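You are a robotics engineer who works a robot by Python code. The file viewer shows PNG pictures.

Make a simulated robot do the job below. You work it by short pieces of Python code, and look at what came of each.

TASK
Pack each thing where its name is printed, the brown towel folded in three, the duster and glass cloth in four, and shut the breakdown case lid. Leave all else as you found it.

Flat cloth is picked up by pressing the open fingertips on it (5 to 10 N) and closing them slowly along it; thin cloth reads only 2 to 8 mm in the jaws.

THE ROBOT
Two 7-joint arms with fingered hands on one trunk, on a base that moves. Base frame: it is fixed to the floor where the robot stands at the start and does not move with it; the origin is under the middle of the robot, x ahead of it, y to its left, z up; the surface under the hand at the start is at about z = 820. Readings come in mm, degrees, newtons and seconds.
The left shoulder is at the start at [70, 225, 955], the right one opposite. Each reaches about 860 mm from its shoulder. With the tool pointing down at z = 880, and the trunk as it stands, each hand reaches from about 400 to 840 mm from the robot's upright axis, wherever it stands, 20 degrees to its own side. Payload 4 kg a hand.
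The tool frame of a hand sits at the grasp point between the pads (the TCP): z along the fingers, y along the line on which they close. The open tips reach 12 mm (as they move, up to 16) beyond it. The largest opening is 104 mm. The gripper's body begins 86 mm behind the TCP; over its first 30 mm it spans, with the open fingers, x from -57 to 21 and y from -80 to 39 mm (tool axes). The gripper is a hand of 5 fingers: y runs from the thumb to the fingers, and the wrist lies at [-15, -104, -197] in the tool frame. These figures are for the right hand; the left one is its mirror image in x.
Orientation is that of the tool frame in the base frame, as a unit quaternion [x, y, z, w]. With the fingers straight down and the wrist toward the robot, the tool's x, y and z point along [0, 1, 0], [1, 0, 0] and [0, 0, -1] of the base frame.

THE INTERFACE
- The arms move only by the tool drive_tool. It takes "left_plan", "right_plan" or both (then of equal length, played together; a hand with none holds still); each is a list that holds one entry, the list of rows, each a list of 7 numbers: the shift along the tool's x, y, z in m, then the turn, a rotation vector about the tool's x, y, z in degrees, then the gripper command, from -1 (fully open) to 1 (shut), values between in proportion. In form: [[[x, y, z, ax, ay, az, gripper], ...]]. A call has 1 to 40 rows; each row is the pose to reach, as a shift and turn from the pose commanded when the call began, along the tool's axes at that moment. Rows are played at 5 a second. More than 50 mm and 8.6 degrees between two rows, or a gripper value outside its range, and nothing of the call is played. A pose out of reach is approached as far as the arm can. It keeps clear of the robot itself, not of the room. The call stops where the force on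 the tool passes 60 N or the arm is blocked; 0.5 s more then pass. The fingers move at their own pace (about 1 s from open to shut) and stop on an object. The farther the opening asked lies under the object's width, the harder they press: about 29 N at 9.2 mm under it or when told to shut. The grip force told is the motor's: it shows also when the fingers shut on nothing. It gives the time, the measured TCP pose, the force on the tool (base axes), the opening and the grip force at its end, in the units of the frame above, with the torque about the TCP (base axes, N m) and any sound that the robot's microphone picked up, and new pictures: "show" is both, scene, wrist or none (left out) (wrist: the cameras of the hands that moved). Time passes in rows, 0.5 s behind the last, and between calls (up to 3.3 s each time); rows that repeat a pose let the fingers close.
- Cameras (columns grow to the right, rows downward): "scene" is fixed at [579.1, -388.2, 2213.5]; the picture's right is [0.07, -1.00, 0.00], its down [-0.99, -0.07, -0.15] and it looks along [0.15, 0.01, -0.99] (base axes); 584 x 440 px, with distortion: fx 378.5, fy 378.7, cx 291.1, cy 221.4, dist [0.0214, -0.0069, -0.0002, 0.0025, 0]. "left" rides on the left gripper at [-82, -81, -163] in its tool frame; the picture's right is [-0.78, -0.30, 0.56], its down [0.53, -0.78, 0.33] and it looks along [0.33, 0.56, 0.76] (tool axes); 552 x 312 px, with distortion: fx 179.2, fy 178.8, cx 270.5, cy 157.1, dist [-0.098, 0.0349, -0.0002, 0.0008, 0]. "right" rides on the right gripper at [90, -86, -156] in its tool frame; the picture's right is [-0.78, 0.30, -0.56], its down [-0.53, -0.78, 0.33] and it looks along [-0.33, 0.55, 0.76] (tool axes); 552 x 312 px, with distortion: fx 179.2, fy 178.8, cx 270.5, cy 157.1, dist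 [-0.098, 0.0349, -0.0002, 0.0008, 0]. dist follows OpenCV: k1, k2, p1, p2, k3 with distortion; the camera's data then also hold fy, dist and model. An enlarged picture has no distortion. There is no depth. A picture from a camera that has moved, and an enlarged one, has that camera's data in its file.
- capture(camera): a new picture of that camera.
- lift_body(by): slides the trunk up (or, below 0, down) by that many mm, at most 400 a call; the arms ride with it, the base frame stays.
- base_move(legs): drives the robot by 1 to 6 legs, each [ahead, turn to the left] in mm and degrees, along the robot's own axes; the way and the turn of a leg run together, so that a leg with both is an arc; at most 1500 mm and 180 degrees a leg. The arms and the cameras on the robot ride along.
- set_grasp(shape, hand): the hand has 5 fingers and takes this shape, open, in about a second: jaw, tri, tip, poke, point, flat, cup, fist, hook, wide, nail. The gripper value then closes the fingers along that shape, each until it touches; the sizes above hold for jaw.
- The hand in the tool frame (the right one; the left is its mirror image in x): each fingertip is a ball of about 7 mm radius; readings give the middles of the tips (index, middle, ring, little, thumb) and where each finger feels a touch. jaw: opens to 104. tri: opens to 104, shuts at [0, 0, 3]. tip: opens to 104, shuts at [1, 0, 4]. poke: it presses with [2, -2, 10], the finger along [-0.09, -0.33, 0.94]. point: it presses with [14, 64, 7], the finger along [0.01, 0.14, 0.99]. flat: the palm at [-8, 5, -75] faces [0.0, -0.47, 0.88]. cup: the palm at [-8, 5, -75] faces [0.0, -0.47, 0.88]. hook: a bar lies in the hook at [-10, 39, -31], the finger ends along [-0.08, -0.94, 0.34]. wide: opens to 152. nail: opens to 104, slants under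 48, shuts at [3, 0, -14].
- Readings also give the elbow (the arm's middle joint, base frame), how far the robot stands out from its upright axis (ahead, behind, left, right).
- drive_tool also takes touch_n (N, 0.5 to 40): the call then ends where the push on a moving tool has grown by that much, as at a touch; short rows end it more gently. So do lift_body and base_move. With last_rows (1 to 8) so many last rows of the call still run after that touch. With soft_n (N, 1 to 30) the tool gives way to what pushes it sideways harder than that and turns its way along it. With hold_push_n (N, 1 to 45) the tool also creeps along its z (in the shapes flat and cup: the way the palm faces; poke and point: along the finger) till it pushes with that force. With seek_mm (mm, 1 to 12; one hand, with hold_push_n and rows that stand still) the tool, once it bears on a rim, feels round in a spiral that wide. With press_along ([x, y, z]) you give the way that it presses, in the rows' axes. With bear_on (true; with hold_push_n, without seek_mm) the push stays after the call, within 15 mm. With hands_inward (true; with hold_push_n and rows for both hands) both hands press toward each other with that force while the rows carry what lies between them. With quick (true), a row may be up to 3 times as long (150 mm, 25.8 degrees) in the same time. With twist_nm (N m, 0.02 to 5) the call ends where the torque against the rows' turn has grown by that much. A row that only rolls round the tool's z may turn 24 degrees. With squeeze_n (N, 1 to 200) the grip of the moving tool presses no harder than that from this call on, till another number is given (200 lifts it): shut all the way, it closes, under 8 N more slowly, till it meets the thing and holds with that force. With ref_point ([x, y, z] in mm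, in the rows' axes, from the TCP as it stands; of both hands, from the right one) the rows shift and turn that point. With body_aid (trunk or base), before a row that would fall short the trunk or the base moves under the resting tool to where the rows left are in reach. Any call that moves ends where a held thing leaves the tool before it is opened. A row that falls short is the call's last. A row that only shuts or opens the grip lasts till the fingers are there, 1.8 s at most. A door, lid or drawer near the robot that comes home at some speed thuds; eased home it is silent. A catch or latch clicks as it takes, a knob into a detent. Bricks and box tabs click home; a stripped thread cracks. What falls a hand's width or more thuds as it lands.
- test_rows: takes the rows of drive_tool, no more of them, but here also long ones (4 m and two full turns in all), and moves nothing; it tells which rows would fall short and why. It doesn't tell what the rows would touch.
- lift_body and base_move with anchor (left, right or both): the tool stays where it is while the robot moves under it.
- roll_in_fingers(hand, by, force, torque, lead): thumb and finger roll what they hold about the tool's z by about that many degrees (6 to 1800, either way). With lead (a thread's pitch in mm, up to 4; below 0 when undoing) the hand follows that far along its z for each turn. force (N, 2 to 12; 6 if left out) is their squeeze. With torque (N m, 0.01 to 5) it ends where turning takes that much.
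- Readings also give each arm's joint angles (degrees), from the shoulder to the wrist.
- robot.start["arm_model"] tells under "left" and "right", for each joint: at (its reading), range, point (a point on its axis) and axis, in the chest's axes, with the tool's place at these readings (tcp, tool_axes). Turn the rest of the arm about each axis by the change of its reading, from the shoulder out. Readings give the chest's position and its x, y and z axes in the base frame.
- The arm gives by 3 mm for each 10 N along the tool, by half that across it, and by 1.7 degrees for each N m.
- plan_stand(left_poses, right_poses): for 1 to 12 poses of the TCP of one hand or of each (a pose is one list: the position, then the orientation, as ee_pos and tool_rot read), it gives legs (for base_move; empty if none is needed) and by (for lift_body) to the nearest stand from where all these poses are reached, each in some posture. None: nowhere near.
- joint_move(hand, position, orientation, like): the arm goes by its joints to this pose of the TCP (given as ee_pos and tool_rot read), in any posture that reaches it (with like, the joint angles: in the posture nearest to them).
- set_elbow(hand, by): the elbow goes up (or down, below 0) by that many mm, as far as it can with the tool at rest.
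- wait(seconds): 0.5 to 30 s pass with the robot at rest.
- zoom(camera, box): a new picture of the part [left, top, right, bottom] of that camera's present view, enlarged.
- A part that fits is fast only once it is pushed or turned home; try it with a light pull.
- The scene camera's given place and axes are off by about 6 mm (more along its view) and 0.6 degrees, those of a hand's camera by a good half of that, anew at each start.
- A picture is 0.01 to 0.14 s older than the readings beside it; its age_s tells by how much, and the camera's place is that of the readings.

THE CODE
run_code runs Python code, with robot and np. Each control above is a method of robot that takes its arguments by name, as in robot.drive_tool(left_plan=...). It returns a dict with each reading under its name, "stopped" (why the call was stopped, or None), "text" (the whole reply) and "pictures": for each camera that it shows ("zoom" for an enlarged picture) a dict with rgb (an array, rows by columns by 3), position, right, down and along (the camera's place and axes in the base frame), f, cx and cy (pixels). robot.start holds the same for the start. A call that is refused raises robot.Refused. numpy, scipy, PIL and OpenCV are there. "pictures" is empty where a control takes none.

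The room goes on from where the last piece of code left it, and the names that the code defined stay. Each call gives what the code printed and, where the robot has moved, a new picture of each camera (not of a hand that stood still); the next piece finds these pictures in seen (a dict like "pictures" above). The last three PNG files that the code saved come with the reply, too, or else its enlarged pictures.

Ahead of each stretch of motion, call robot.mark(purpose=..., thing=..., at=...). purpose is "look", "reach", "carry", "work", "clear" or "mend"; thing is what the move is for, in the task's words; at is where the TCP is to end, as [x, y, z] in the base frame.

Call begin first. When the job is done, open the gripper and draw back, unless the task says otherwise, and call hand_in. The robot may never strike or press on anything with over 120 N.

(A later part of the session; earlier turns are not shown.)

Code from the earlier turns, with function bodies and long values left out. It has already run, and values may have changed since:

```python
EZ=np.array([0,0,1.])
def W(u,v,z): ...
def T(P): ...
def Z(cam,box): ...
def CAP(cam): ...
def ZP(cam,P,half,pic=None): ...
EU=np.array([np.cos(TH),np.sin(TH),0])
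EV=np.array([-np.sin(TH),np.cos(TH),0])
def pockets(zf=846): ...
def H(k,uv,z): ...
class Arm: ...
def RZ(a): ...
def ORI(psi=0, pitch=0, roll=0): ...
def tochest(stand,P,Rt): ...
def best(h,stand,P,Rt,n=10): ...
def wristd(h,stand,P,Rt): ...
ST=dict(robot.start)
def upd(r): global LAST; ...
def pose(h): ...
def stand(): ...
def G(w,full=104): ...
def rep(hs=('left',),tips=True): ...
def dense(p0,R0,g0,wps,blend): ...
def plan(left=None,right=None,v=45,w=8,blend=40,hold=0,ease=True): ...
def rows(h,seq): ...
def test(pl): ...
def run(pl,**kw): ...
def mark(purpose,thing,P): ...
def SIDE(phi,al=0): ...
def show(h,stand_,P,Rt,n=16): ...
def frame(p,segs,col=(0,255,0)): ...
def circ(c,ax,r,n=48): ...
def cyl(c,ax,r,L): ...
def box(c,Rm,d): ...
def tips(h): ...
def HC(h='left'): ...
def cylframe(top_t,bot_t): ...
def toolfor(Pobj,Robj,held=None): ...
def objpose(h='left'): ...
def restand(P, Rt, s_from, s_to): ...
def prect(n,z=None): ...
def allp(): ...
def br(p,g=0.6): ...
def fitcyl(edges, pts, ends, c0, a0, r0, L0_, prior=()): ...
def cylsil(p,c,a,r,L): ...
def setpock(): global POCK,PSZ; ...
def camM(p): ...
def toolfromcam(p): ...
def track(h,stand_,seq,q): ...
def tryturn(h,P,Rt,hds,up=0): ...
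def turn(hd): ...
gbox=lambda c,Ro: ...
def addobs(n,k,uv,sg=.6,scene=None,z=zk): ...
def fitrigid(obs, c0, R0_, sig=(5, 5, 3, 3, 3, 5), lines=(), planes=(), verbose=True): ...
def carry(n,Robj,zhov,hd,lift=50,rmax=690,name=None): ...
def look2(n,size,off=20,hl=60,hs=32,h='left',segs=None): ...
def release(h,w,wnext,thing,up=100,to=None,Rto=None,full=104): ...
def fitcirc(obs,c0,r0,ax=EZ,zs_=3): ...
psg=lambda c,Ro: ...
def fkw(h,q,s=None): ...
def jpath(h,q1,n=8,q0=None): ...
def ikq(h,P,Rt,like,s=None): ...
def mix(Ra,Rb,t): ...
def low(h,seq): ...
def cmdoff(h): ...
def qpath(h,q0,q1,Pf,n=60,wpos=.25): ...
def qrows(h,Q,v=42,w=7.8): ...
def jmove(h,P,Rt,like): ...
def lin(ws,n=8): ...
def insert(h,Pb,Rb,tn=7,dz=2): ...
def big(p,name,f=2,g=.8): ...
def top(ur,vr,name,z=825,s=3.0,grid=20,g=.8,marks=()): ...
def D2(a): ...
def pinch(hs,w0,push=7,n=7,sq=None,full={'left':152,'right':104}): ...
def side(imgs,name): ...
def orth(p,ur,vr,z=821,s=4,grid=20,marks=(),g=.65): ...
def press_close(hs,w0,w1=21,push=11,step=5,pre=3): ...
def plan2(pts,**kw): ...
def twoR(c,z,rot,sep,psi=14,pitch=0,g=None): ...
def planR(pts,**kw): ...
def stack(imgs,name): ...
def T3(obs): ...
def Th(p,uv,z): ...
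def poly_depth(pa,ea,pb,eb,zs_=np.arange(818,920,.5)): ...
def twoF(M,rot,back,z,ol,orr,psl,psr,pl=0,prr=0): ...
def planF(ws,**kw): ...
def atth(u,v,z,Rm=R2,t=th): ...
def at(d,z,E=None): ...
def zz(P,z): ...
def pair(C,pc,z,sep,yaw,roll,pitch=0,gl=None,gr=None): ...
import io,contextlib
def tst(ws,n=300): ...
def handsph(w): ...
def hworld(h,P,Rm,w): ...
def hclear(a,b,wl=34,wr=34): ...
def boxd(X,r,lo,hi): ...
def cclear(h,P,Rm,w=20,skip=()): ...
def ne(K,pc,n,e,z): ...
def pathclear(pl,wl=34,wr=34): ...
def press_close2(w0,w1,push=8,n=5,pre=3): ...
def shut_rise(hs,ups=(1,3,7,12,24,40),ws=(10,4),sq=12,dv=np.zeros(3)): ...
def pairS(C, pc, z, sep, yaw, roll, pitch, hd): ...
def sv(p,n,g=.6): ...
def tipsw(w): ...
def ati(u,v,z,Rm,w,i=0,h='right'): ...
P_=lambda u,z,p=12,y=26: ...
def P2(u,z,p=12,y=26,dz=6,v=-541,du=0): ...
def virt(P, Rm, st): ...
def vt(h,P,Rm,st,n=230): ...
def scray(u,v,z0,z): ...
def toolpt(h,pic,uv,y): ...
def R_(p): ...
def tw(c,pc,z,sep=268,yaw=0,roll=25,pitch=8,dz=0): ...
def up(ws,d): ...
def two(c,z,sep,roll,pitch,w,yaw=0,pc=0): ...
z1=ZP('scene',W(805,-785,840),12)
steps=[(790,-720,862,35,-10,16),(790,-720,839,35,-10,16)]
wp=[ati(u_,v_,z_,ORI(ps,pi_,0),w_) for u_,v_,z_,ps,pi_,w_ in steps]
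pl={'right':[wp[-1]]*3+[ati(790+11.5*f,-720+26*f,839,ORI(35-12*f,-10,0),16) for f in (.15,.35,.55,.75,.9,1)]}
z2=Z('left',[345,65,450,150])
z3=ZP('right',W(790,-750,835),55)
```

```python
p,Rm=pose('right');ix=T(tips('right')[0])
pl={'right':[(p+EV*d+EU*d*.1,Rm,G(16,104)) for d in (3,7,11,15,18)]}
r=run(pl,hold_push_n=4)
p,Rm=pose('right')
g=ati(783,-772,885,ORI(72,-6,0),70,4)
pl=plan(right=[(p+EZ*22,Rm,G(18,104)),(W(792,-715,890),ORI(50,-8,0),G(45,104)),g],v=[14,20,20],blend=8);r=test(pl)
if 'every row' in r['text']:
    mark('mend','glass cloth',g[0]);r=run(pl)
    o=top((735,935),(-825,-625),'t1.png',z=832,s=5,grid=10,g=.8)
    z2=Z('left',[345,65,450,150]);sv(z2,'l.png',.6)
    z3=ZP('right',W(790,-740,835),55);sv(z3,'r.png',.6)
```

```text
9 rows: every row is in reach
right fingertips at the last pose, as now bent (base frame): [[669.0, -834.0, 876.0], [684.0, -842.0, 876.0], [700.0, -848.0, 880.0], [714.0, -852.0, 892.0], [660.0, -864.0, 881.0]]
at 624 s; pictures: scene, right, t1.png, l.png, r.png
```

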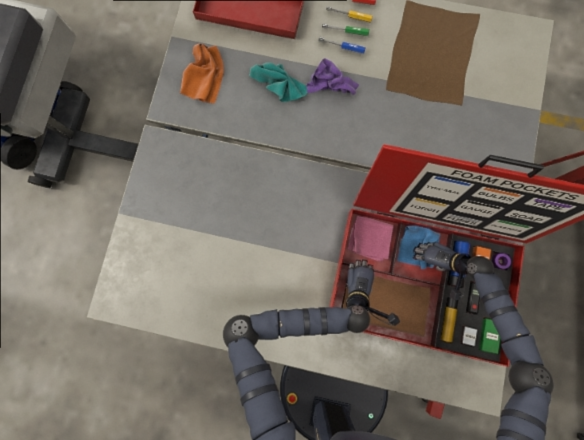

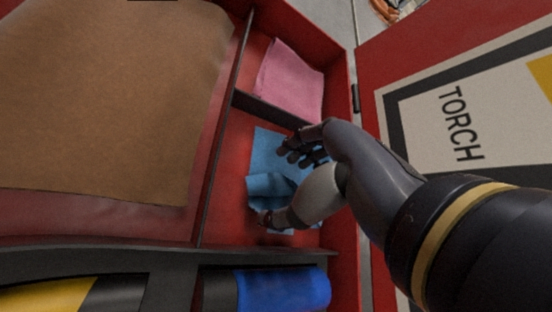

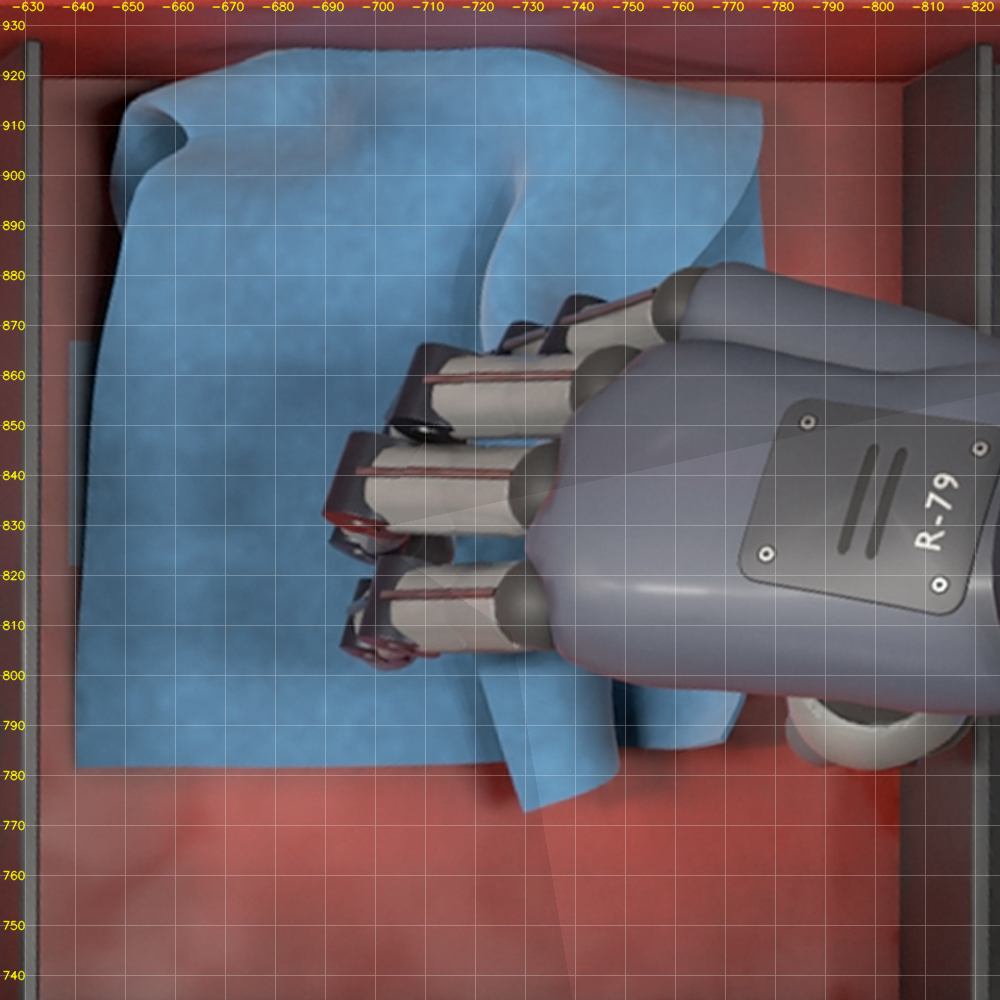

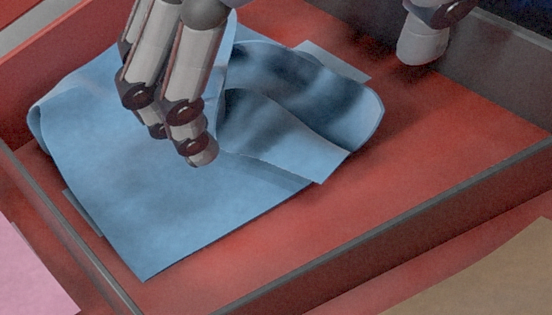

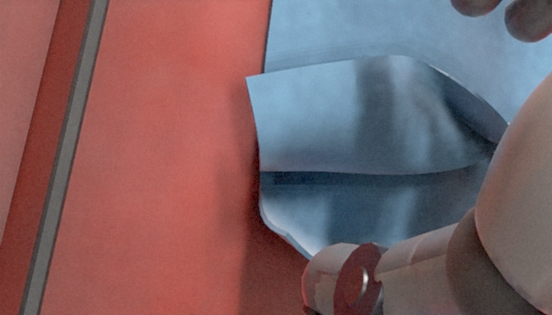

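```python
steps=[(795,-781,860,76,-2,76),(795,-781,840,76,-1,76),(795,-781,840,76,-1,56),(795,-780,840,74,-3,36),(795,-778,841,70,-7,18)]
wp=[ati(u_,v_,z_,ORI(ps,pi_,0),w_,4) for u_,v_,z_,ps,pi_,w_ in steps]
for p,s in zip(wp,steps): print([T(p[0]+p[1]@t).round().tolist() for t in tipsw(s[5])],cclear('right',p[0],p[1],s[5],skip=('floor',)))
pl=plan(right=wp,v=[15,10,3.5,3.5,3],blend=2);r=test(pl)
if 'every row' in r['text'] and min(cclear('right',p[0],p[1],s[5],skip=('floor',))[1] for p,s in zip(wp,steps))>0:
    mark('mend','glass cloth',wp[-1][0]);r=run(pl)
    rep(('right',))
    z2=Z('left',[375,65,450,135]);sv(z2,'l.png',.6)
    z3=ZP('right',W(792,-760,840),45);sv(z3,'r.png',.55)
    z1=ZP('scene',W(810,-730,835),22);sv(z1,'s.png',.8)
```

```text
[[811.0, -691.0, 856.0], [828.0, -695.0, 856.0], [844.0, -698.0, 860.0], [859.0, -700.0, 872.0], [795.0, -781.0, 860.0]] ('foam', 12.6)
[[811.0, -691.0, 838.0], [828.0, -695.0, 838.0], [844.0, -698.0, 841.0], [859.0, -700.0, 854.0], [795.0, -781.0, 840.0]] ('foam', 3.7)
[[806.0, -710.0, 838.0], [823.0, -714.0, 838.0], [839.0, -718.0, 842.0], [854.0, -719.0, 854.0], [795.0, -781.0, 840.0]] ('foam', 3.7)
[[803.0, -729.0, 837.0], [820.0, -734.0, 837.0], [836.0, -737.0, 840.0], [851.0, -739.0, 852.0], [795.0, -780.0, 840.0]] ('foam', 5.7)
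[[801.0, -745.0, 836.0], [817.0, -751.0, 836.0], [832.0, -755.0, 840.0], [848.0, -757.0, 852.0], [795.0, -778.0, 841.0]] ('foam', 9.6)
13 rows: every row is in reach
right fingertips at the last pose, as now bent (base frame): [[682.0, -843.0, 834.0], [698.0, -852.0, 834.0], [712.0, -859.0, 838.0], [725.0, -865.0, 850.0], [646.0, -918.0, 845.0]]
t 626.7 stopped: None stand [160.9, -590.4, 1.3, 1337.9]
right uvz [ 800.8 -762.7  842.6] psi 69.8 z [-0.05, -0.12, -0.99] F [1.2 0.5 2.2] w 19.5 gf 9.4 q [61, 21, -85, 35, 109, -50, -70] elb [515.0, -905.0, 1186.0]
   tips [[5.9, 11.5, 3.0], [-11.2, 16.5, 4.2], [-27.0, 11.3, 0.8], [-42.9, 42.9, -12.0], [1.2, -13.4, 2.3]]
    right joints allow a turn about the tool's z of [20.0, -10.0]
at 628 s; pictures: scene, right, l.png, r.png, s.png
```

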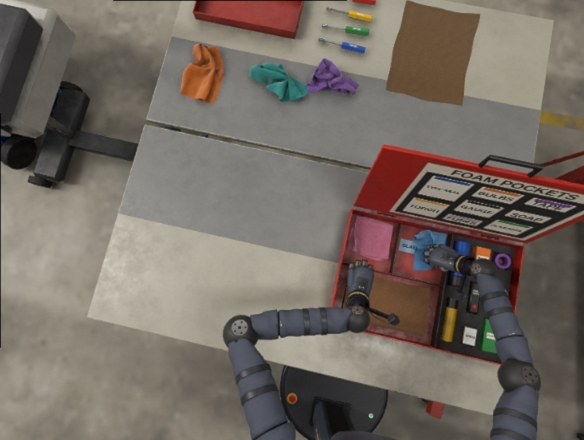

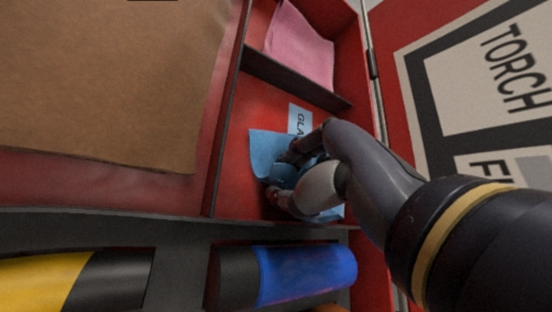

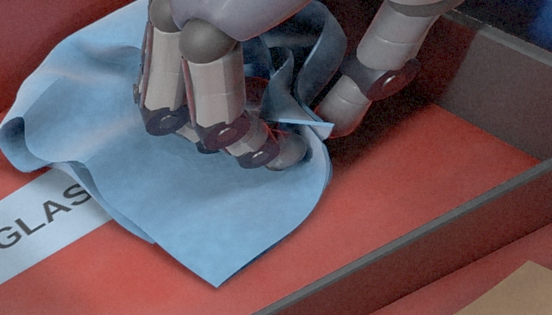

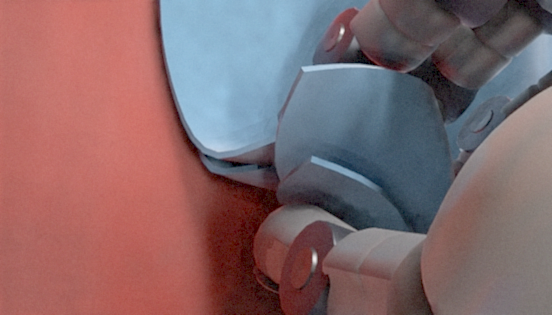

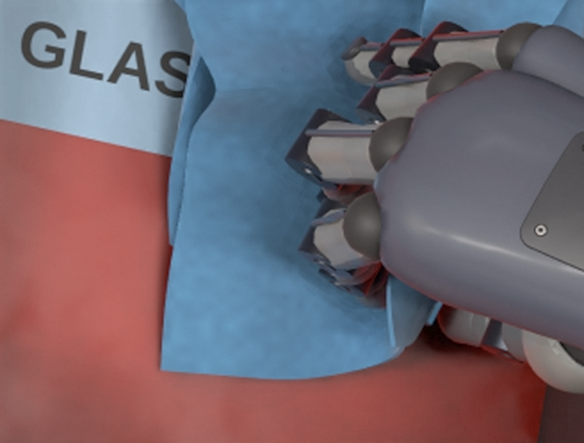

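```python
for pa in [(278,122),(333,126),(327,138),(305,125)]:
    for pb in [(303,68),(313,157)]: print(pa,pb,T3([(z2,pa),(z3,pb)]))
print(T3([(z1,(392,346)),(z3,(303,68))]),T3([(z1,(432,322)),(z3,(313,157))]))
print([T(t).round(1).tolist() for t in tips('right')])
z4=Z('left',[402,78,432,108]);sv(z4,'l.png',.6)
z5=ZP('scene',W(795,-755,850),9);sv(z5,'s.png',.8)
```

```text
(278, 122) (303, 68) (array([ 790.8, -747.1,  861. ]), array([6.3, 6.3]))
(278, 122) (313, 157) (array([ 804.1, -758.1,  843.3]), array([5.5, 5.5]))
(333, 126) (303, 68) (array([ 778.1, -751.8,  870.3]), array([0.1, 0.1]))
(333, 126) (313, 157) (array([ 789.2, -762. ,  855. ]), array([0.9, 0.9]))
(327, 138) (303, 68) (array([ 779.3, -750.5,  865.8]), array([1.1, 1.1]))
(327, 138) (313, 157) (array([ 790.8, -761. ,  849.8]), array([2.3, 2.3]))
(305, 125) (303, 68) (array([ 784.4, -749.4,  865.3]), array([3., 3.]))
(305, 125) (313, 157) (array([ 796.7, -760.1,  848.7]), array([2.1, 2.1]))
(array([ 780.1, -750.7,  866.8]), array([0.1, 0.1])) (array([ 789.4, -762.8,  857.5]), array([0.6, 0.6]))
[[799.0, -750.3, 838.2], [816.8, -751.7, 836.4], [830.0, -761.6, 840.3], [856.3, -736.2, 849.1], [795.0, -775.0, 842.0]]
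at 628 s; pictures: l.png, s.png
```

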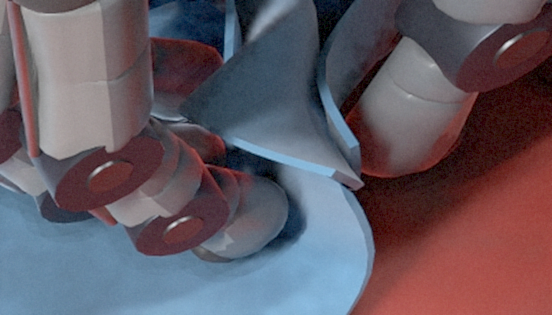

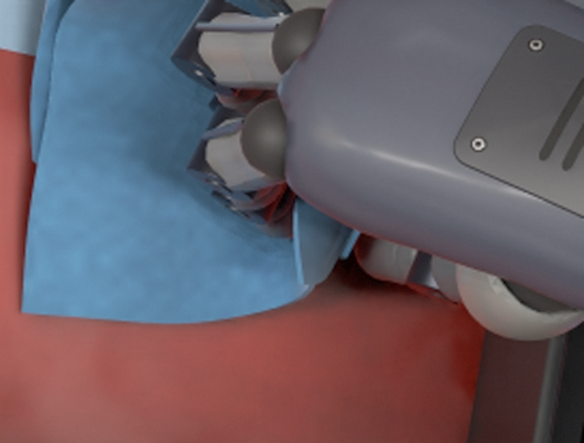

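```python
p,Rm=pose('right')
pl={'right':[(p+EZ*2-EU*1,Rm,G(15,104)),(p+EZ*4-EU*2,Rm,G(10,104)),(p+EZ*5-EU*2,Rm,G(4,104)),(p+EZ*5-EU*2,Rm,1.0)]}
mark('mend','glass cloth',W(790,-770,885));r=run(pl,squeeze_n=14)
rep(('right',))
z3=ZP('right',pose('right')[0],45);sv(z3,'s.png',.55)
wp=[(W(797,-764,866),ORI(62,-2,5),1.0),(W(788,-772,890),ORI(32,10,24),1.0)]
pl=plan(right=wp,v=[10,12],w=7,blend=8);print(min(cclear('right',q[0],q[1],4,skip=('floor',))[::-1] for q in pl['right']));r=test(pl)
if 'every row' in r['text'] and ST['right_width']>1:
    r=run(pl);rep(('right',))
    z2=Z('left',[350,55,450,150]);sv(z2,'l.png',.6)
    z3=ZP('right',pose('right')[0],60);sv(z3,'r.png',.55)
```

```text
t 628.9 stopped: None stand [160.9, -590.3, 1.3, 1338.0]
right uvz [ 798.8 -761.8  847.4] psi 69.8 z [-0.05, -0.12, -0.99] F [1.1 1.1 0.8] w 10.5 gf 14.3 q [61, 22, -85, 38, 109, -50, -68] elb [514.0, -912.0, 1189.0]
   tips [[6.1, 8.9, 4.6], [-10.8, 9.8, 2.9], [-26.4, 6.3, 1.3], [-42.9, 42.9, -12.0], [0.0, -8.3, 1.1]]
    right joints allow a turn about the tool's z of [20.0, -10.0]
(8.3, 'foam')
9 rows: every row is in reach
right fingertips at the last pose, as now bent (base frame): [[658.0, -880.0, 891.0], [666.0, -893.0, 885.0], [669.0, -909.0, 880.0], [710.0, -914.0, 892.0], [645.0, -892.0, 888.0]]
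t 631.1 stopped: None stand [160.8, -590.4, 1.3, 1337.5]
right uvz [ 787.6 -772.6  889.9] psi 31.9 z [-0.08, 0.43, -0.9] F [-0.3  1.3 -1.3] w 9.9 gf 13.8 q [51, 39, -74, 58, 126, -34, -45] elb [453.0, -1001.0, 1173.0]
   tips [[7.3, 8.8, 3.8], [-9.9, 10.1, 3.9], [-26.4, 6.3, 1.3], [-42.9, 42.9, -12.0], [0.3, -7.1, 1.1]]
    right joints allow a turn about the tool's z of [10.0, -30.0]
at 631 s; pictures: scene, right, s.png, l.png, r.png
```

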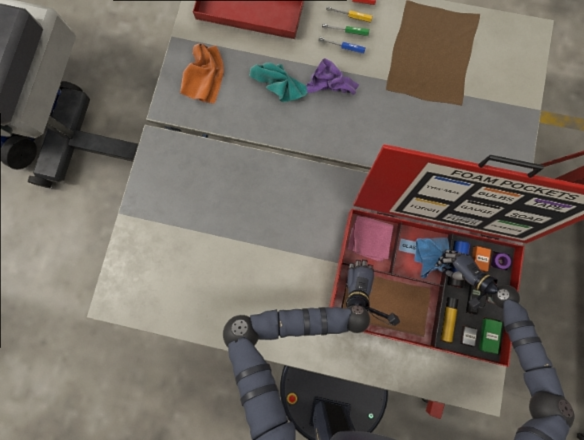

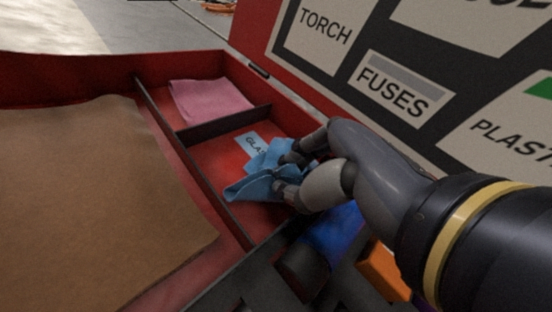

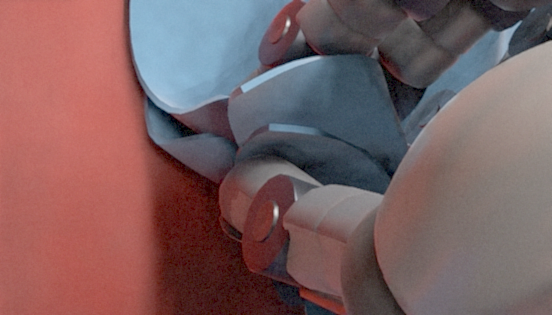

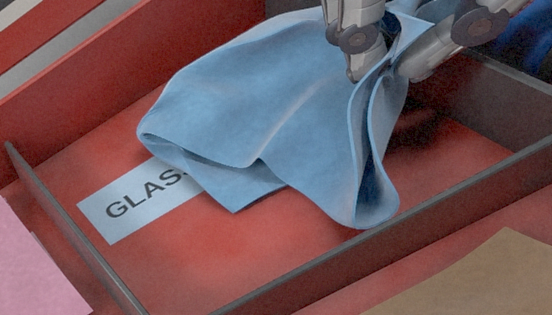

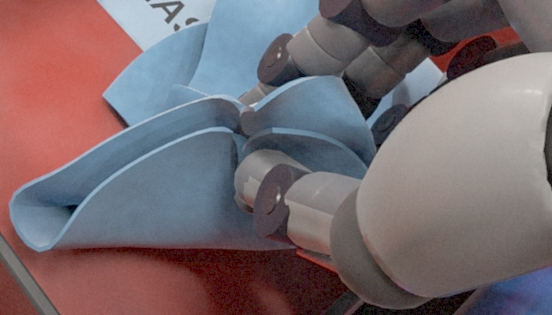

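```python
wr=[(W(803,-772,925),ORI(26,12,34),1.0),(W(812,-770,955),ORI(20,14,42),1.0)]
wl=[(W(720,-560,985),ORI(-8,8,-20),G(34,152)),(W(760,-630,965),ORI(-12,12,-42),G(34,152))]
pl=plan(left=wl,right=wr,v=[22,22],w=7,blend=15);print(pathclear(pl,34,8),min(cclear('right',q[0],q[1],4,skip=('floor',))[::-1] for q in pl['right']),min(cclear('left',q[0],q[1],34)[::-1] for q in pl['left']));r=test(pl)
if 'every row' in r['text'] and pathclear(pl,34,8)[0]>5:
    mark('reach','glass cloth',wl[-1][0]);r=run(pl);rep(('left','right'))
    z2=ZP('left',W(790,-730,900),50);sv(z2,'l.png',.6)
    z3=ZP('right',W(790,-730,910),60);sv(z3,'r.png',.55)
    z1=ZP('scene',W(820,-730,890),26);sv(z1,'s.png',.8)
```

```text
(np.float64(108.0), 7) (13.6, 'items') (78.0, 'divV')
8 rows: every row is in reach
left fingertips at the last pose, as now bent (base frame): [[667.0, -760.0, 971.0], [674.0, -749.0, 960.0], [682.0, -736.0, 952.0], [691.0, -720.0, 952.0], [625.0, -738.0, 957.0]]
right fingertips at the last pose, as now bent (base frame): [[684.0, -882.0, 959.0], [690.0, -894.0, 949.0], [691.0, -908.0, 939.0], [730.0, -922.0, 946.0], [671.0, -892.0, 953.0]]
t 633.0 stopped: None stand [161.0, -590.5, 1.3, 1337.7]
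left uvz [ 760.8 -630.6  964.9] psi -11.8 z [0.01, -0.69, -0.72] F [0.9 0.2 3.5] w 32.5 gf 0.1 q [57, 26, -86, 79, 35, -12, 77] elb [479.0, -231.0, 1171.0]
   tips [[-6.1, 24.0, 3.7], [11.3, 23.6, 4.4], [27.8, 25.9, 0.4], [42.3, 27.9, -11.8], [-0.3, -25.0, 2.6]]
right uvz [ 812.1 -769.8  954.5] psi 20.4 z [-0.07, 0.69, -0.72] F [-1.6  2.  -3.3] w 9.9 gf 14.0 q [50, 39, -65, 55, 139, -40, -43] elb [450.0, -1003.0, 1172.0]
   tips [[7.3, 8.8, 3.8], [-10.0, 11.2, 4.4], [-26.4, 6.3, 1.3], [-42.9, 42.9, -12.0], [0.3, -7.1, 1.1]]
    left joints allow a turn about the tool's z of [80.0, -140.0]
    right joints allow a turn about the tool's z of [130.0, -30.0]
at 633 s; pictures: scene, right, left, l.png, r.png, s.png
```

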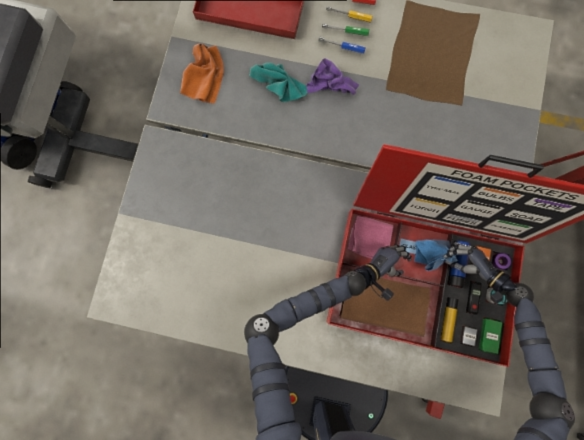

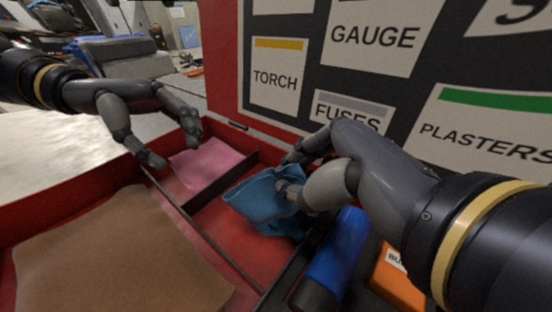

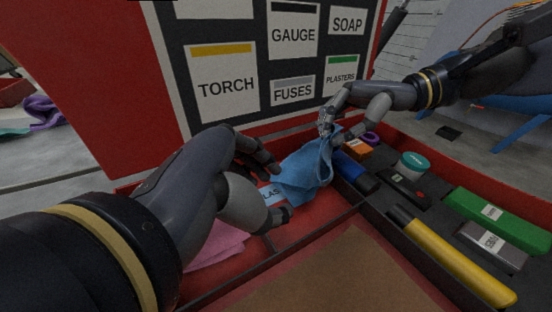

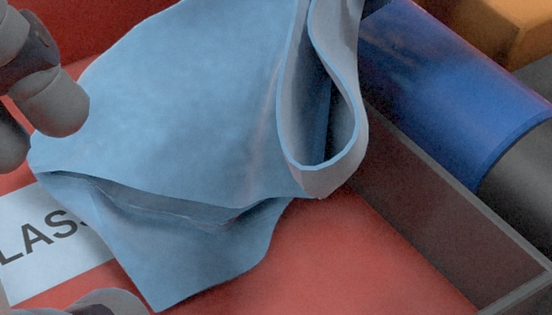

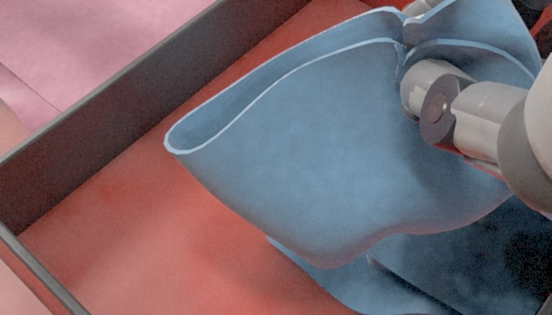

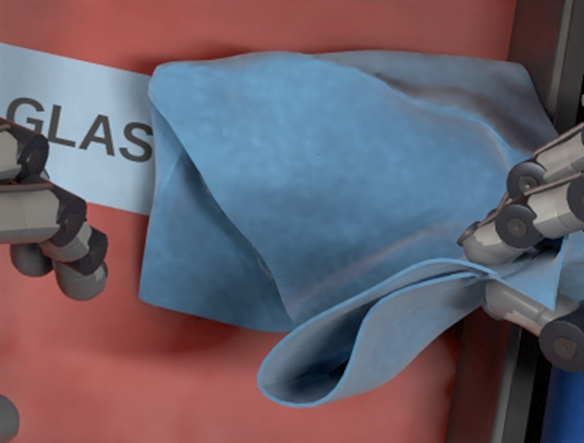

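```python
print('loop end',T3([(z2,(305,167)),(z3,(169,147)),(z1,(280,401))]),T3([(z2,(305,167)),(z1,(280,401))]))
print('A top');poly_depth(z1,[(320,403),(345,385),(356,345),(385,298),(430,281)],z3,[(169,147),(185,152),(215,135),(250,103),(300,68),(350,48),(385,40)],np.arange(850,980,.5))
print('B top');poly_depth(z1,[(260,378),(290,335),(340,303),(400,270)],z3,[(165,140),(175,125),(230,88),(300,42),(385,9)],np.arange(850,980,.5))
print('closed edge low',T3([(z2,(315,197)),(z3,(305,263))]),T3([(z1,(292,320)),(z3,(305,263))]))
z4=Z('left',[285,150,345,215]);sv(z4,'l.png',.6)
```

```text
loop end (array([ 763.9, -716. ,  929.4]), array([3.5, 0.8, 3.5])) (array([ 765.2, -718. ,  926.2]), array([3.4, 3.4]))
A top
(320, 403) [ 763.5 -727.8  939. ] 0.2
(345, 385) [ 769.8 -732.7  943.5] 0.8
(356, 345) [ 782.  -733.4  945. ] 0.1
(385, 298) [ 797.2 -738.5  948. ] 0.4
(430, 281) [ 804.1 -748.2  955. ] 0.5
B top
(260, 378) [ 767.8 -712.1  930.5] 0.5
(290, 335) [ 781.9 -717.2  935. ] 0.0
(340, 303) [ 793.2 -726.8  945. ] 0.6
(400, 270) [ 805.4 -739.2  954.5] 0.6
closed edge low (array([ 779.5, -745.7,  881.4]), array([1.2, 1.2])) (array([ 789.8, -738.9,  863.3]), array([5.2, 5.2]))
at 633 s; pictures: l.png
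```

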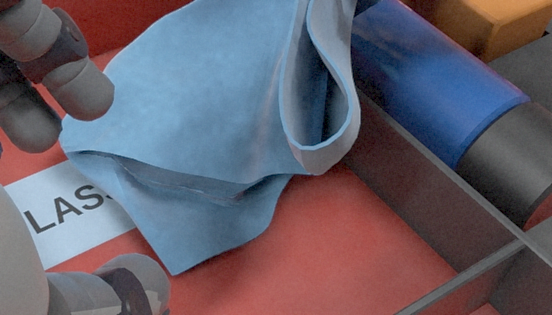

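```python
Rr0=pose('right')
for ps,pi_,ro in [(35,10,-35),(45,5,-35),(25,10,-35),(55,0,-35)]:
    Rm=ORI(ps,pi_,ro);g=(W(779,-728,927),Rm,G(40,152));g0=(g[0]-Rm[:,2]*40,Rm,g[2])
    with contextlib.redirect_stdout(io.StringIO()): r=test(plan(left=[g0,g],v=20))
    print(ps,pi_,ro,hclear(g,Rr0,40,8),hclear(g,Rr0,4,8),cclear('left',g[0],Rm,40),[T(g[0]+Rm@(t*[-1,1,1])).round().tolist() for t in tipsw(40)[[0,1,2,4]]],r['text'][:60].split('\n')[0])
```

```text
35 10 -35 (np.float64(34.5), 32, 32) (np.float64(33.1), 0, 16) ('divU', 52.5) [[805.0, -718.0, 932.0], [799.0, -706.0, 922.0], [791.0, -692.0, 916.0], [758.0, -745.0, 919.0]] every row is in reach
45 5 -35 (np.float64(19.2), 32, 32) (np.float64(19.2), 32, 32) ('divU', 54.9) [[803.0, -714.0, 930.0], [794.0, -703.0, 920.0], [784.0, -692.0, 914.0], [761.0, -749.0, 922.0]] every row is in reach
25 10 -35 (np.float64(30.7), 0, 0) (np.float64(30.9), 1, 0) ('divU', 51.3) [[807.0, -723.0, 932.0], [802.0, -710.0, 922.0], [797.0, -695.0, 916.0], [755.0, -741.0, 919.0]] every row is in reach
55 0 -35 (np.float64(16.5), 32, 32) (np.float64(16.5), 32, 32) ('divU', 47.4) [[801.0, -710.0, 927.0], [789.0, -702.0, 917.0], [777.0, -692.0, 911.0], [764.0, -752.0, 924.0]] every row is in reach
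at 633 s; pictures: scene
```

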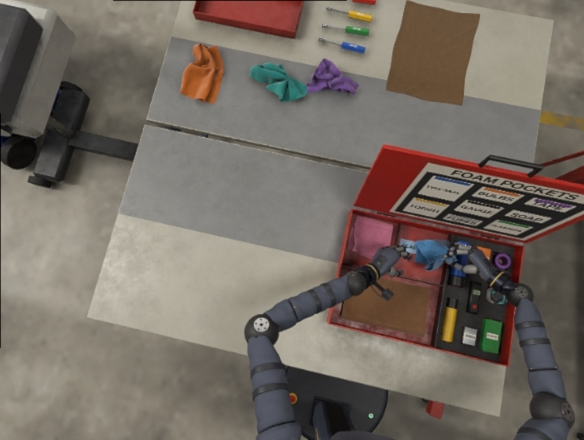

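```python
Rm=ORI(42,6,-35);g=(W(779,-728,927),Rm,G(42,152));g0=(g[0]-Rm[:,2]*45,Rm,g[2])
pl=plan(left=[g0,g],v=[22,12],w=8,blend=10);print(min(hclear(q,Rr0,42,8)[0] for q in pl['left']));r=test(pl)
if 'every row' in r['text']:
    mark('reach','glass cloth',g[0]);r=run(pl)
    z2=ZP('left',g[0],45);sv(z2,'l.png',.6)
    z3=ZP('right',g[0],55);sv(z3,'r.png',.55)
    z1=ZP('scene',g[0],18);sv(z1,'s.png',.8)
```

```text
23.1
12 rows: every row is in reach
left fingertips at the last pose, as now bent (base frame): [[674.0, -837.0, 929.0], [667.0, -825.0, 920.0], [660.0, -810.0, 913.0], [652.0, -794.0, 915.0], [630.0, -859.0, 922.0]]
at 636 s; pictures: scene, left, l.png, r.png, s.png
```

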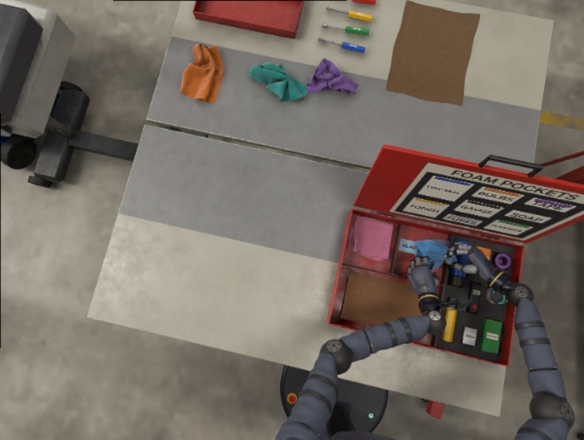

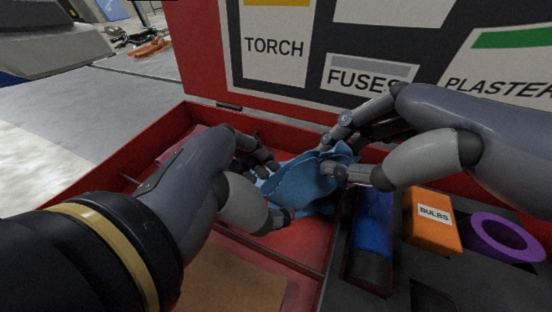

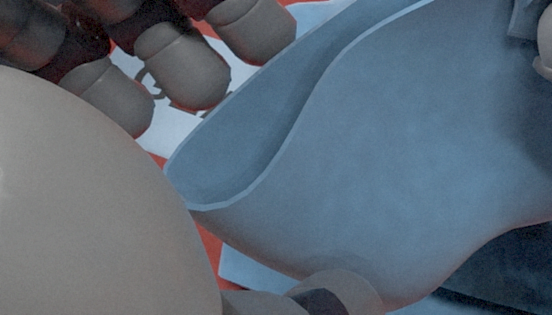

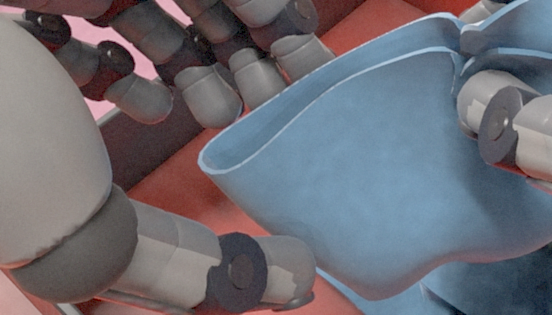

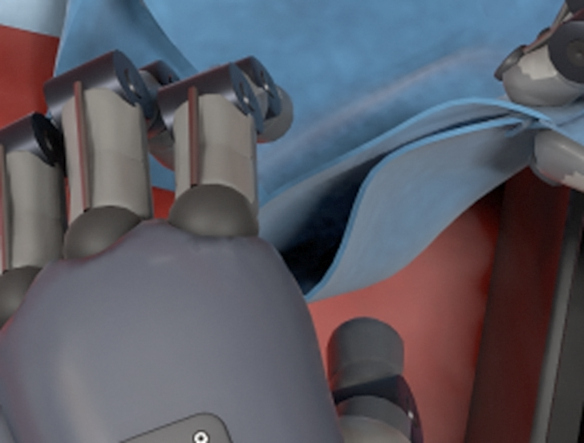

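```python
P1=W(776,-725,926)
pl={'left':[(g[0]*.5+P1*.5,Rm,G(32,152)),(P1,Rm,G(22,152)),(P1,Rm,G(13,152)),(P1,Rm,G(6,152)),(P1,Rm,1.0)]}
r=run(pl,squeeze_n=14);rep(('left','right'))
z2=ZP('left',P1,45);sv(z2,'l.png',.6)
z3=ZP('right',P1,60);sv(z3,'r.png',.55)
z1=ZP('scene',W(795,-745,940),18);sv(z1,'s.png',.8)
```

```text
t 637.9 stopped: None stand [161.0, -590.6, 1.3, 1337.8]
left uvz [ 776.5 -725.3  925.8] psi 42.1 z [0.44, -0.37, -0.82] F [ 0.5 -0.   1.7] w 0.0 gf 0.0 q [45, -11, -75, 57, -13, -72, 129] elb [458.0, -443.0, 1116.0]
   tips [[-6.2, 7.8, 4.6], [10.9, 4.6, 4.4], [27.9, 2.9, -0.1], [41.9, 4.5, -12.3], [0.1, -10.2, 2.8]]
right uvz [ 812.1 -769.9  954.4] psi 20.4 z [-0.07, 0.69, -0.72] F [-1.6  0.3 -2.6] w 9.9 gf 13.7 q [50, 39, -65, 55, 139, -40, -43] elb [450.0, -1003.0, 1172.0]
   tips [[7.3, 8.8, 3.8], [-10.0, 11.2, 4.4], [-26.4, 6.3, 1.3], [-42.9, 42.9, -12.0], [0.3, -7.1, 1.1]]
    left_mean force [0.48, -0.04, 1.56]
    right_mean force [-1.32, 0.8, -2.85]
    left joints allow a turn about the tool's z of [180.0, 0.0]
at 638 s; pictures: scene, left, l.png, r.png, s.png
```

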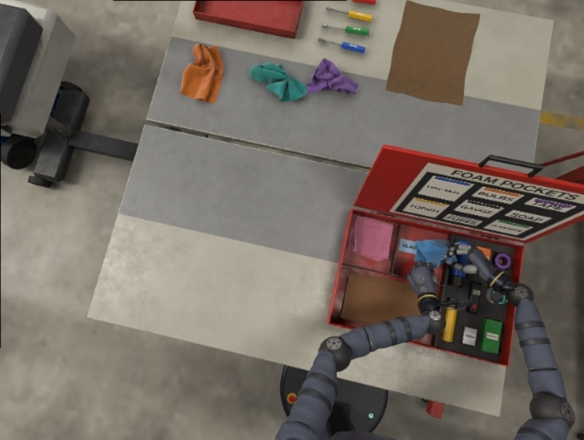

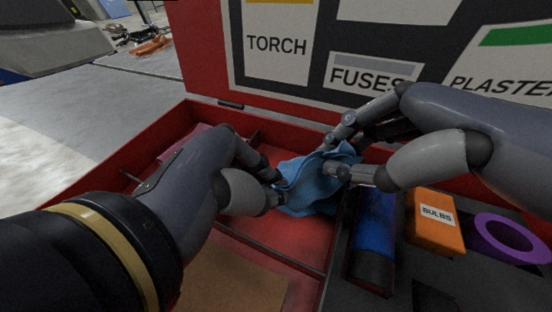

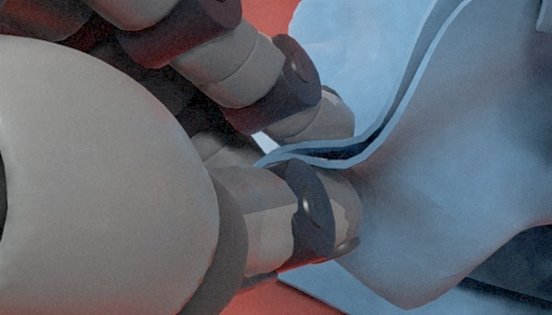

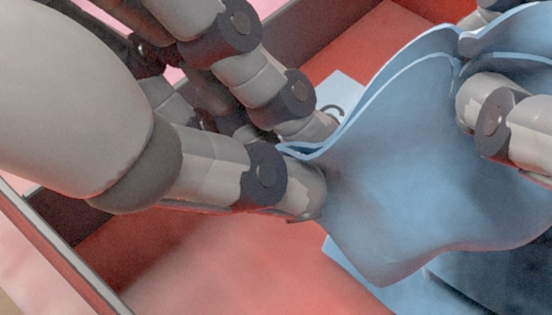

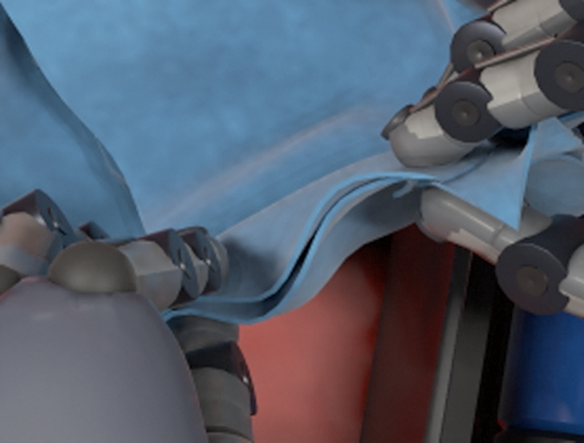

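```python
p,Rm=pose('left')
r=run({'left':[(p,Rm,1.0)]*3},squeeze_n=14);rep(('left',))
z2=ZP('left',P1,45);sv(z2,'l.png',.6)
```

```text
t 639.0 stopped: None stand [161.0, -590.6, 1.3, 1337.8]
left uvz [ 776.8 -725.8  926.5] psi 42.1 z [0.45, -0.37, -0.82] F [ 1.5 -1.2  2.2] w 0.0 gf 13.9 q [45, -12, -75, 57, -13, -72, 129] elb [458.0, -443.0, 1116.0]
   tips [[-2.9, 3.8, 3.7], [10.5, 1.1, 5.0], [27.9, -1.7, -0.1], [42.1, 2.2, -12.1], [1.5, -9.2, 4.0]]
    left_mean force [1.13, -1.05, 2.24]
    right_mean force [-1.75, 2.3, -3.07]
    left joints allow a turn about the tool's z of [180.0, 0.0]
at 639 s; pictures: scene, l.png
```

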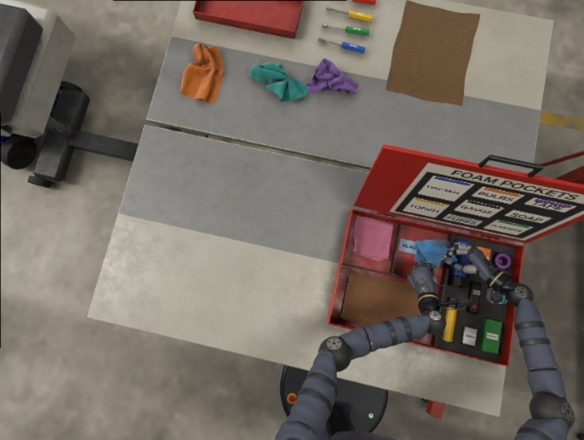

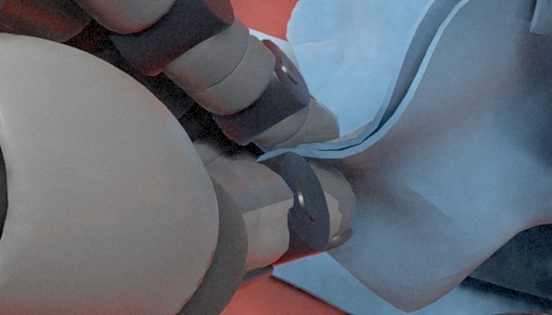

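```python
def Q(u,z,v=-698,pitch=12,sep=72,dz=0,du=0,rl=26,rr=36,yl=18,yr=18,gl=1.0,gr=1.0):
    return (W(u-du/2,v+sep/2,z-dz/2),ORI(-yl,pitch,-rl),gl),(W(u+du/2,v-sep/2,z+dz/2),ORI(yr,pitch,rr),gr)
ws=[((W(792,-702,962),ORI(12,9,-30),1.0),(W(810,-764,978),ORI(20,14,40),1.0)),Q(795,1040,-712),Q(775,1122,-700)]
pl=planF(ws,v=[14,20,22],w=7,blend=12);print(len(pl['left']),pathclear(pl,2,8));r=test(pl)
if 'every row' in r['text'] and pathclear(pl,2,8)[0]>3:
    mark('mend','glass cloth',ws[-1][0][0]);r=run(pl);rep(('left','right'))
    z2=ZP('left',W(775,-715,960),60);sv(z2,'l.png',.6)
    z3=ZP('right',W(775,-715,960),60);sv(z3,'r.png',.55)
    z1=ZP('scene',W(775,-715,1000),30);sv(z1,'s.png',.8)
```

```text
14 (np.float64(30.4), 0)
14 rows: every row is in reach
left fingertips at the last pose, as now bent (base frame): [[658.0, -786.0, 1120.0], [662.0, -775.0, 1113.0], [669.0, -758.0, 1109.0], [679.0, -743.0, 1114.0], [649.0, -777.0, 1116.0]]
right fingertips at the last pose, as now bent (base frame): [[654.0, -843.0, 1126.0], [660.0, -856.0, 1117.0], [659.0, -872.0, 1109.0], [697.0, -887.0, 1117.0], [640.0, -853.0, 1121.0]]
t 642.2 stopped: None stand [160.7, -590.4, 1.3, 1338.2]
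left uvz [ 773.2 -665.1 1122.1] psi -18.0 z [0.05, -0.48, -0.88] F [ 1.3 -7.   1.2] w 0.0 gf 13.9 q [78, 22, -86, 90, 50, -40, 69] elb [530.0, -251.0, 1276.0]
   tips [[-2.6, 4.6, 4.0], [10.5, 1.1, 5.0], [27.9, -1.7, -0.1], [42.1, 2.2, -12.1], [-0.5, -8.3, 4.3]]
right uvz [ 774.9 -734.3 1123.6] psi 18.0 z [-0.02, 0.62, -0.79] F [-2.1  5.3 -1.9] w 9.6 gf 14.4 q [83, 56, -96, 93, 115, -22, 8] elb [438.0, -1073.0, 1311.0]
   tips [[7.3, 8.8, 3.8], [-10.0, 11.2, 4.4], [-26.4, 6.3, 1.3], [-42.9, 42.9, -12.0], [0.3, -7.1, 1.1]]
    left joints allow a turn about the tool's z of [20.0, -130.0]
    right joints allow a turn about the tool's z of [0.0, -110.0]
at 644 s; pictures: scene, right, left, l.png, r.png, s.png
```

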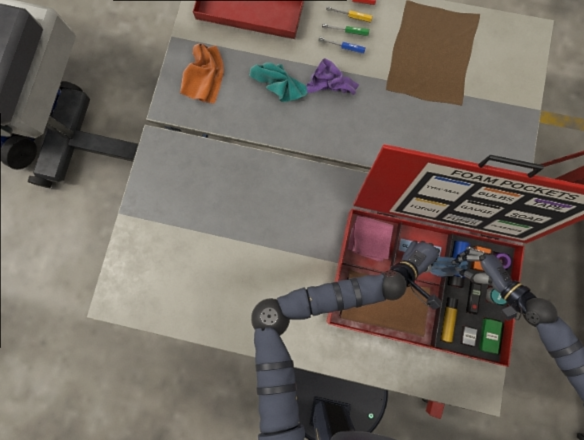

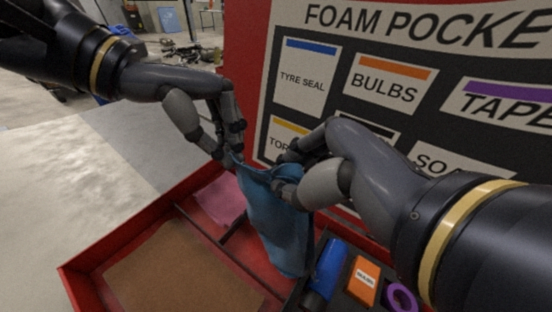

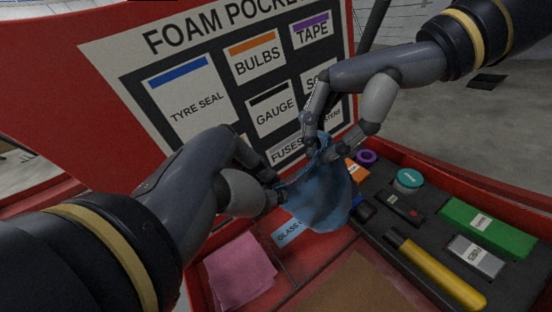

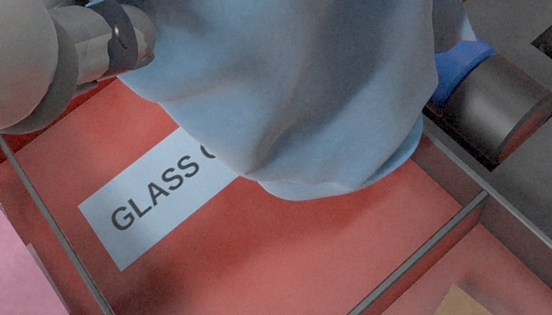

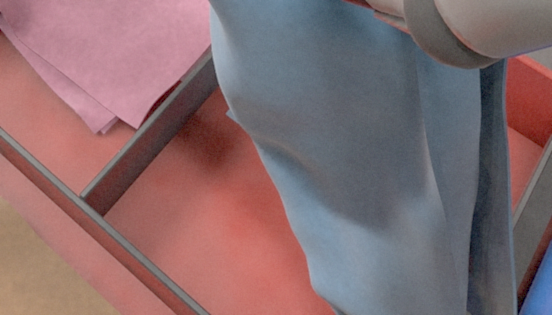

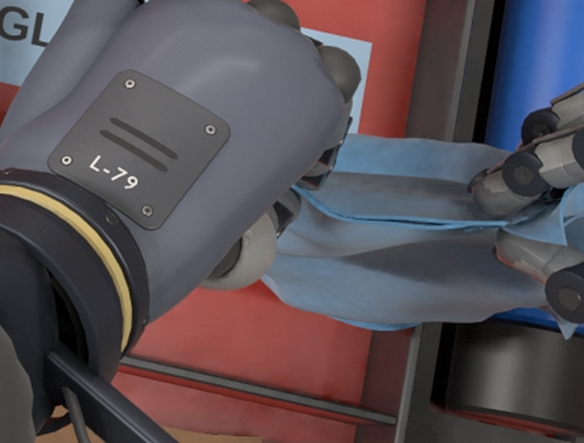

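```python
z2=Z('left',[265,120,365,240]);sv(z2,'l.png',.55)
z3=Z('right',[220,145,335,290]);sv(z3,'r.png',.5)
z1=ZP('scene',W(775,-735,1000),34);sv(z1,'s.png',.8)
```

```text
at 644 s; pictures: l.png, r.png, s.png
```

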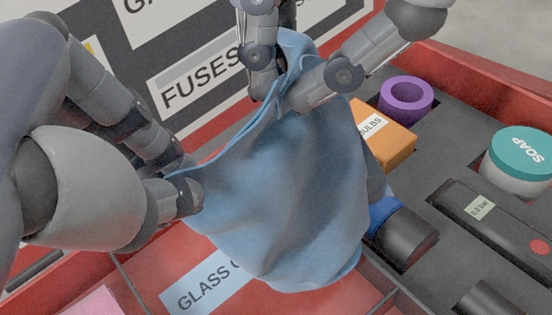

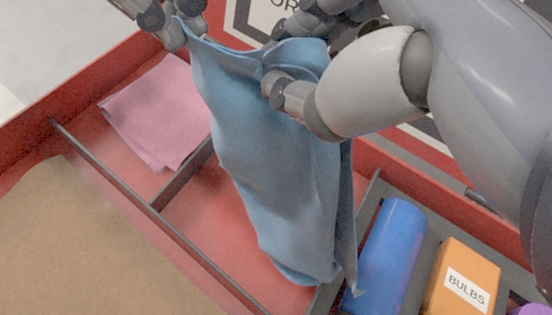

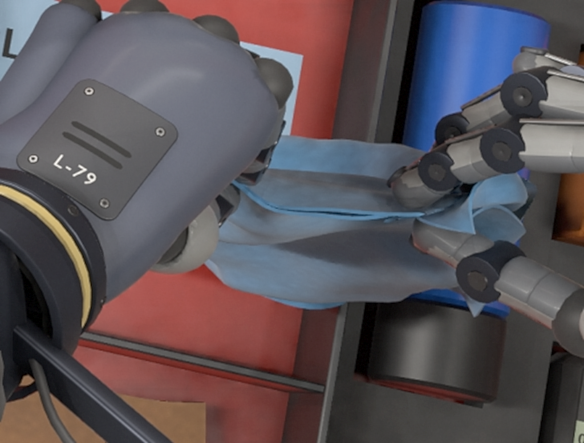

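```python
ws=[Q(772,1124,-696,sep=63,dz=-17,rl=24,rr=38)]
pl=planF(ws,v=6);print(pathclear(pl,2,8));r=test(pl)
if 'every row' in r['text'] and pathclear(pl,2,8)[0]>3:
    r=run(pl);r=upd(robot.wait(seconds=1.0));rep(('left','right'),False)
    z2=Z('left',[265,120,365,245]);sv(z2,'l.png',.55)
    z3=Z('right',[205,140,335,290]);sv(z3,'r.png',.5)
    z1=ZP('scene',W(775,-715,1000),34);sv(z1,'s.png',.8)
```

```text
(np.float64(29.5), 2)
3 rows: every row is in reach
left fingertips at the last pose, as now bent (base frame): [[658.0, -786.0, 1131.0], [661.0, -773.0, 1123.0], [668.0, -757.0, 1121.0], [678.0, -742.0, 1126.0], [648.0, -778.0, 1127.0]]
right fingertips at the last pose, as now bent (base frame): [[652.0, -836.0, 1118.0], [658.0, -849.0, 1109.0], [657.0, -864.0, 1100.0], [696.0, -879.0, 1108.0], [638.0, -845.0, 1113.0]]
t 646.0 stopped: None stand [160.9, -590.5, 1.3, 1338.2]
left uvz [ 772.9 -663.5 1131.7] psi -18.0 z [0.05, -0.44, -0.9] F [ 1.4 -3.8 -0.4] w 0.0 gf 13.8 q [80, 22, -86, 91, 50, -43, 69] elb [533.0, -253.0, 1285.0]
right uvz [ 772.7 -729.1 1115.7] psi 17.6 z [-0.03, 0.64, -0.77] F [-1.7  3.1 -0.2] w 9.9 gf 14.6 q [81, 56, -94, 93, 116, -21, 7] elb [439.0, -1072.0, 1304.0]
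    left_mean force [0.92, -4.07, -0.56]
    right_mean force [-1.17, 3.3, -0.04]
at 646 s; pictures: scene, right, left, l.png, r.png, s.png
```

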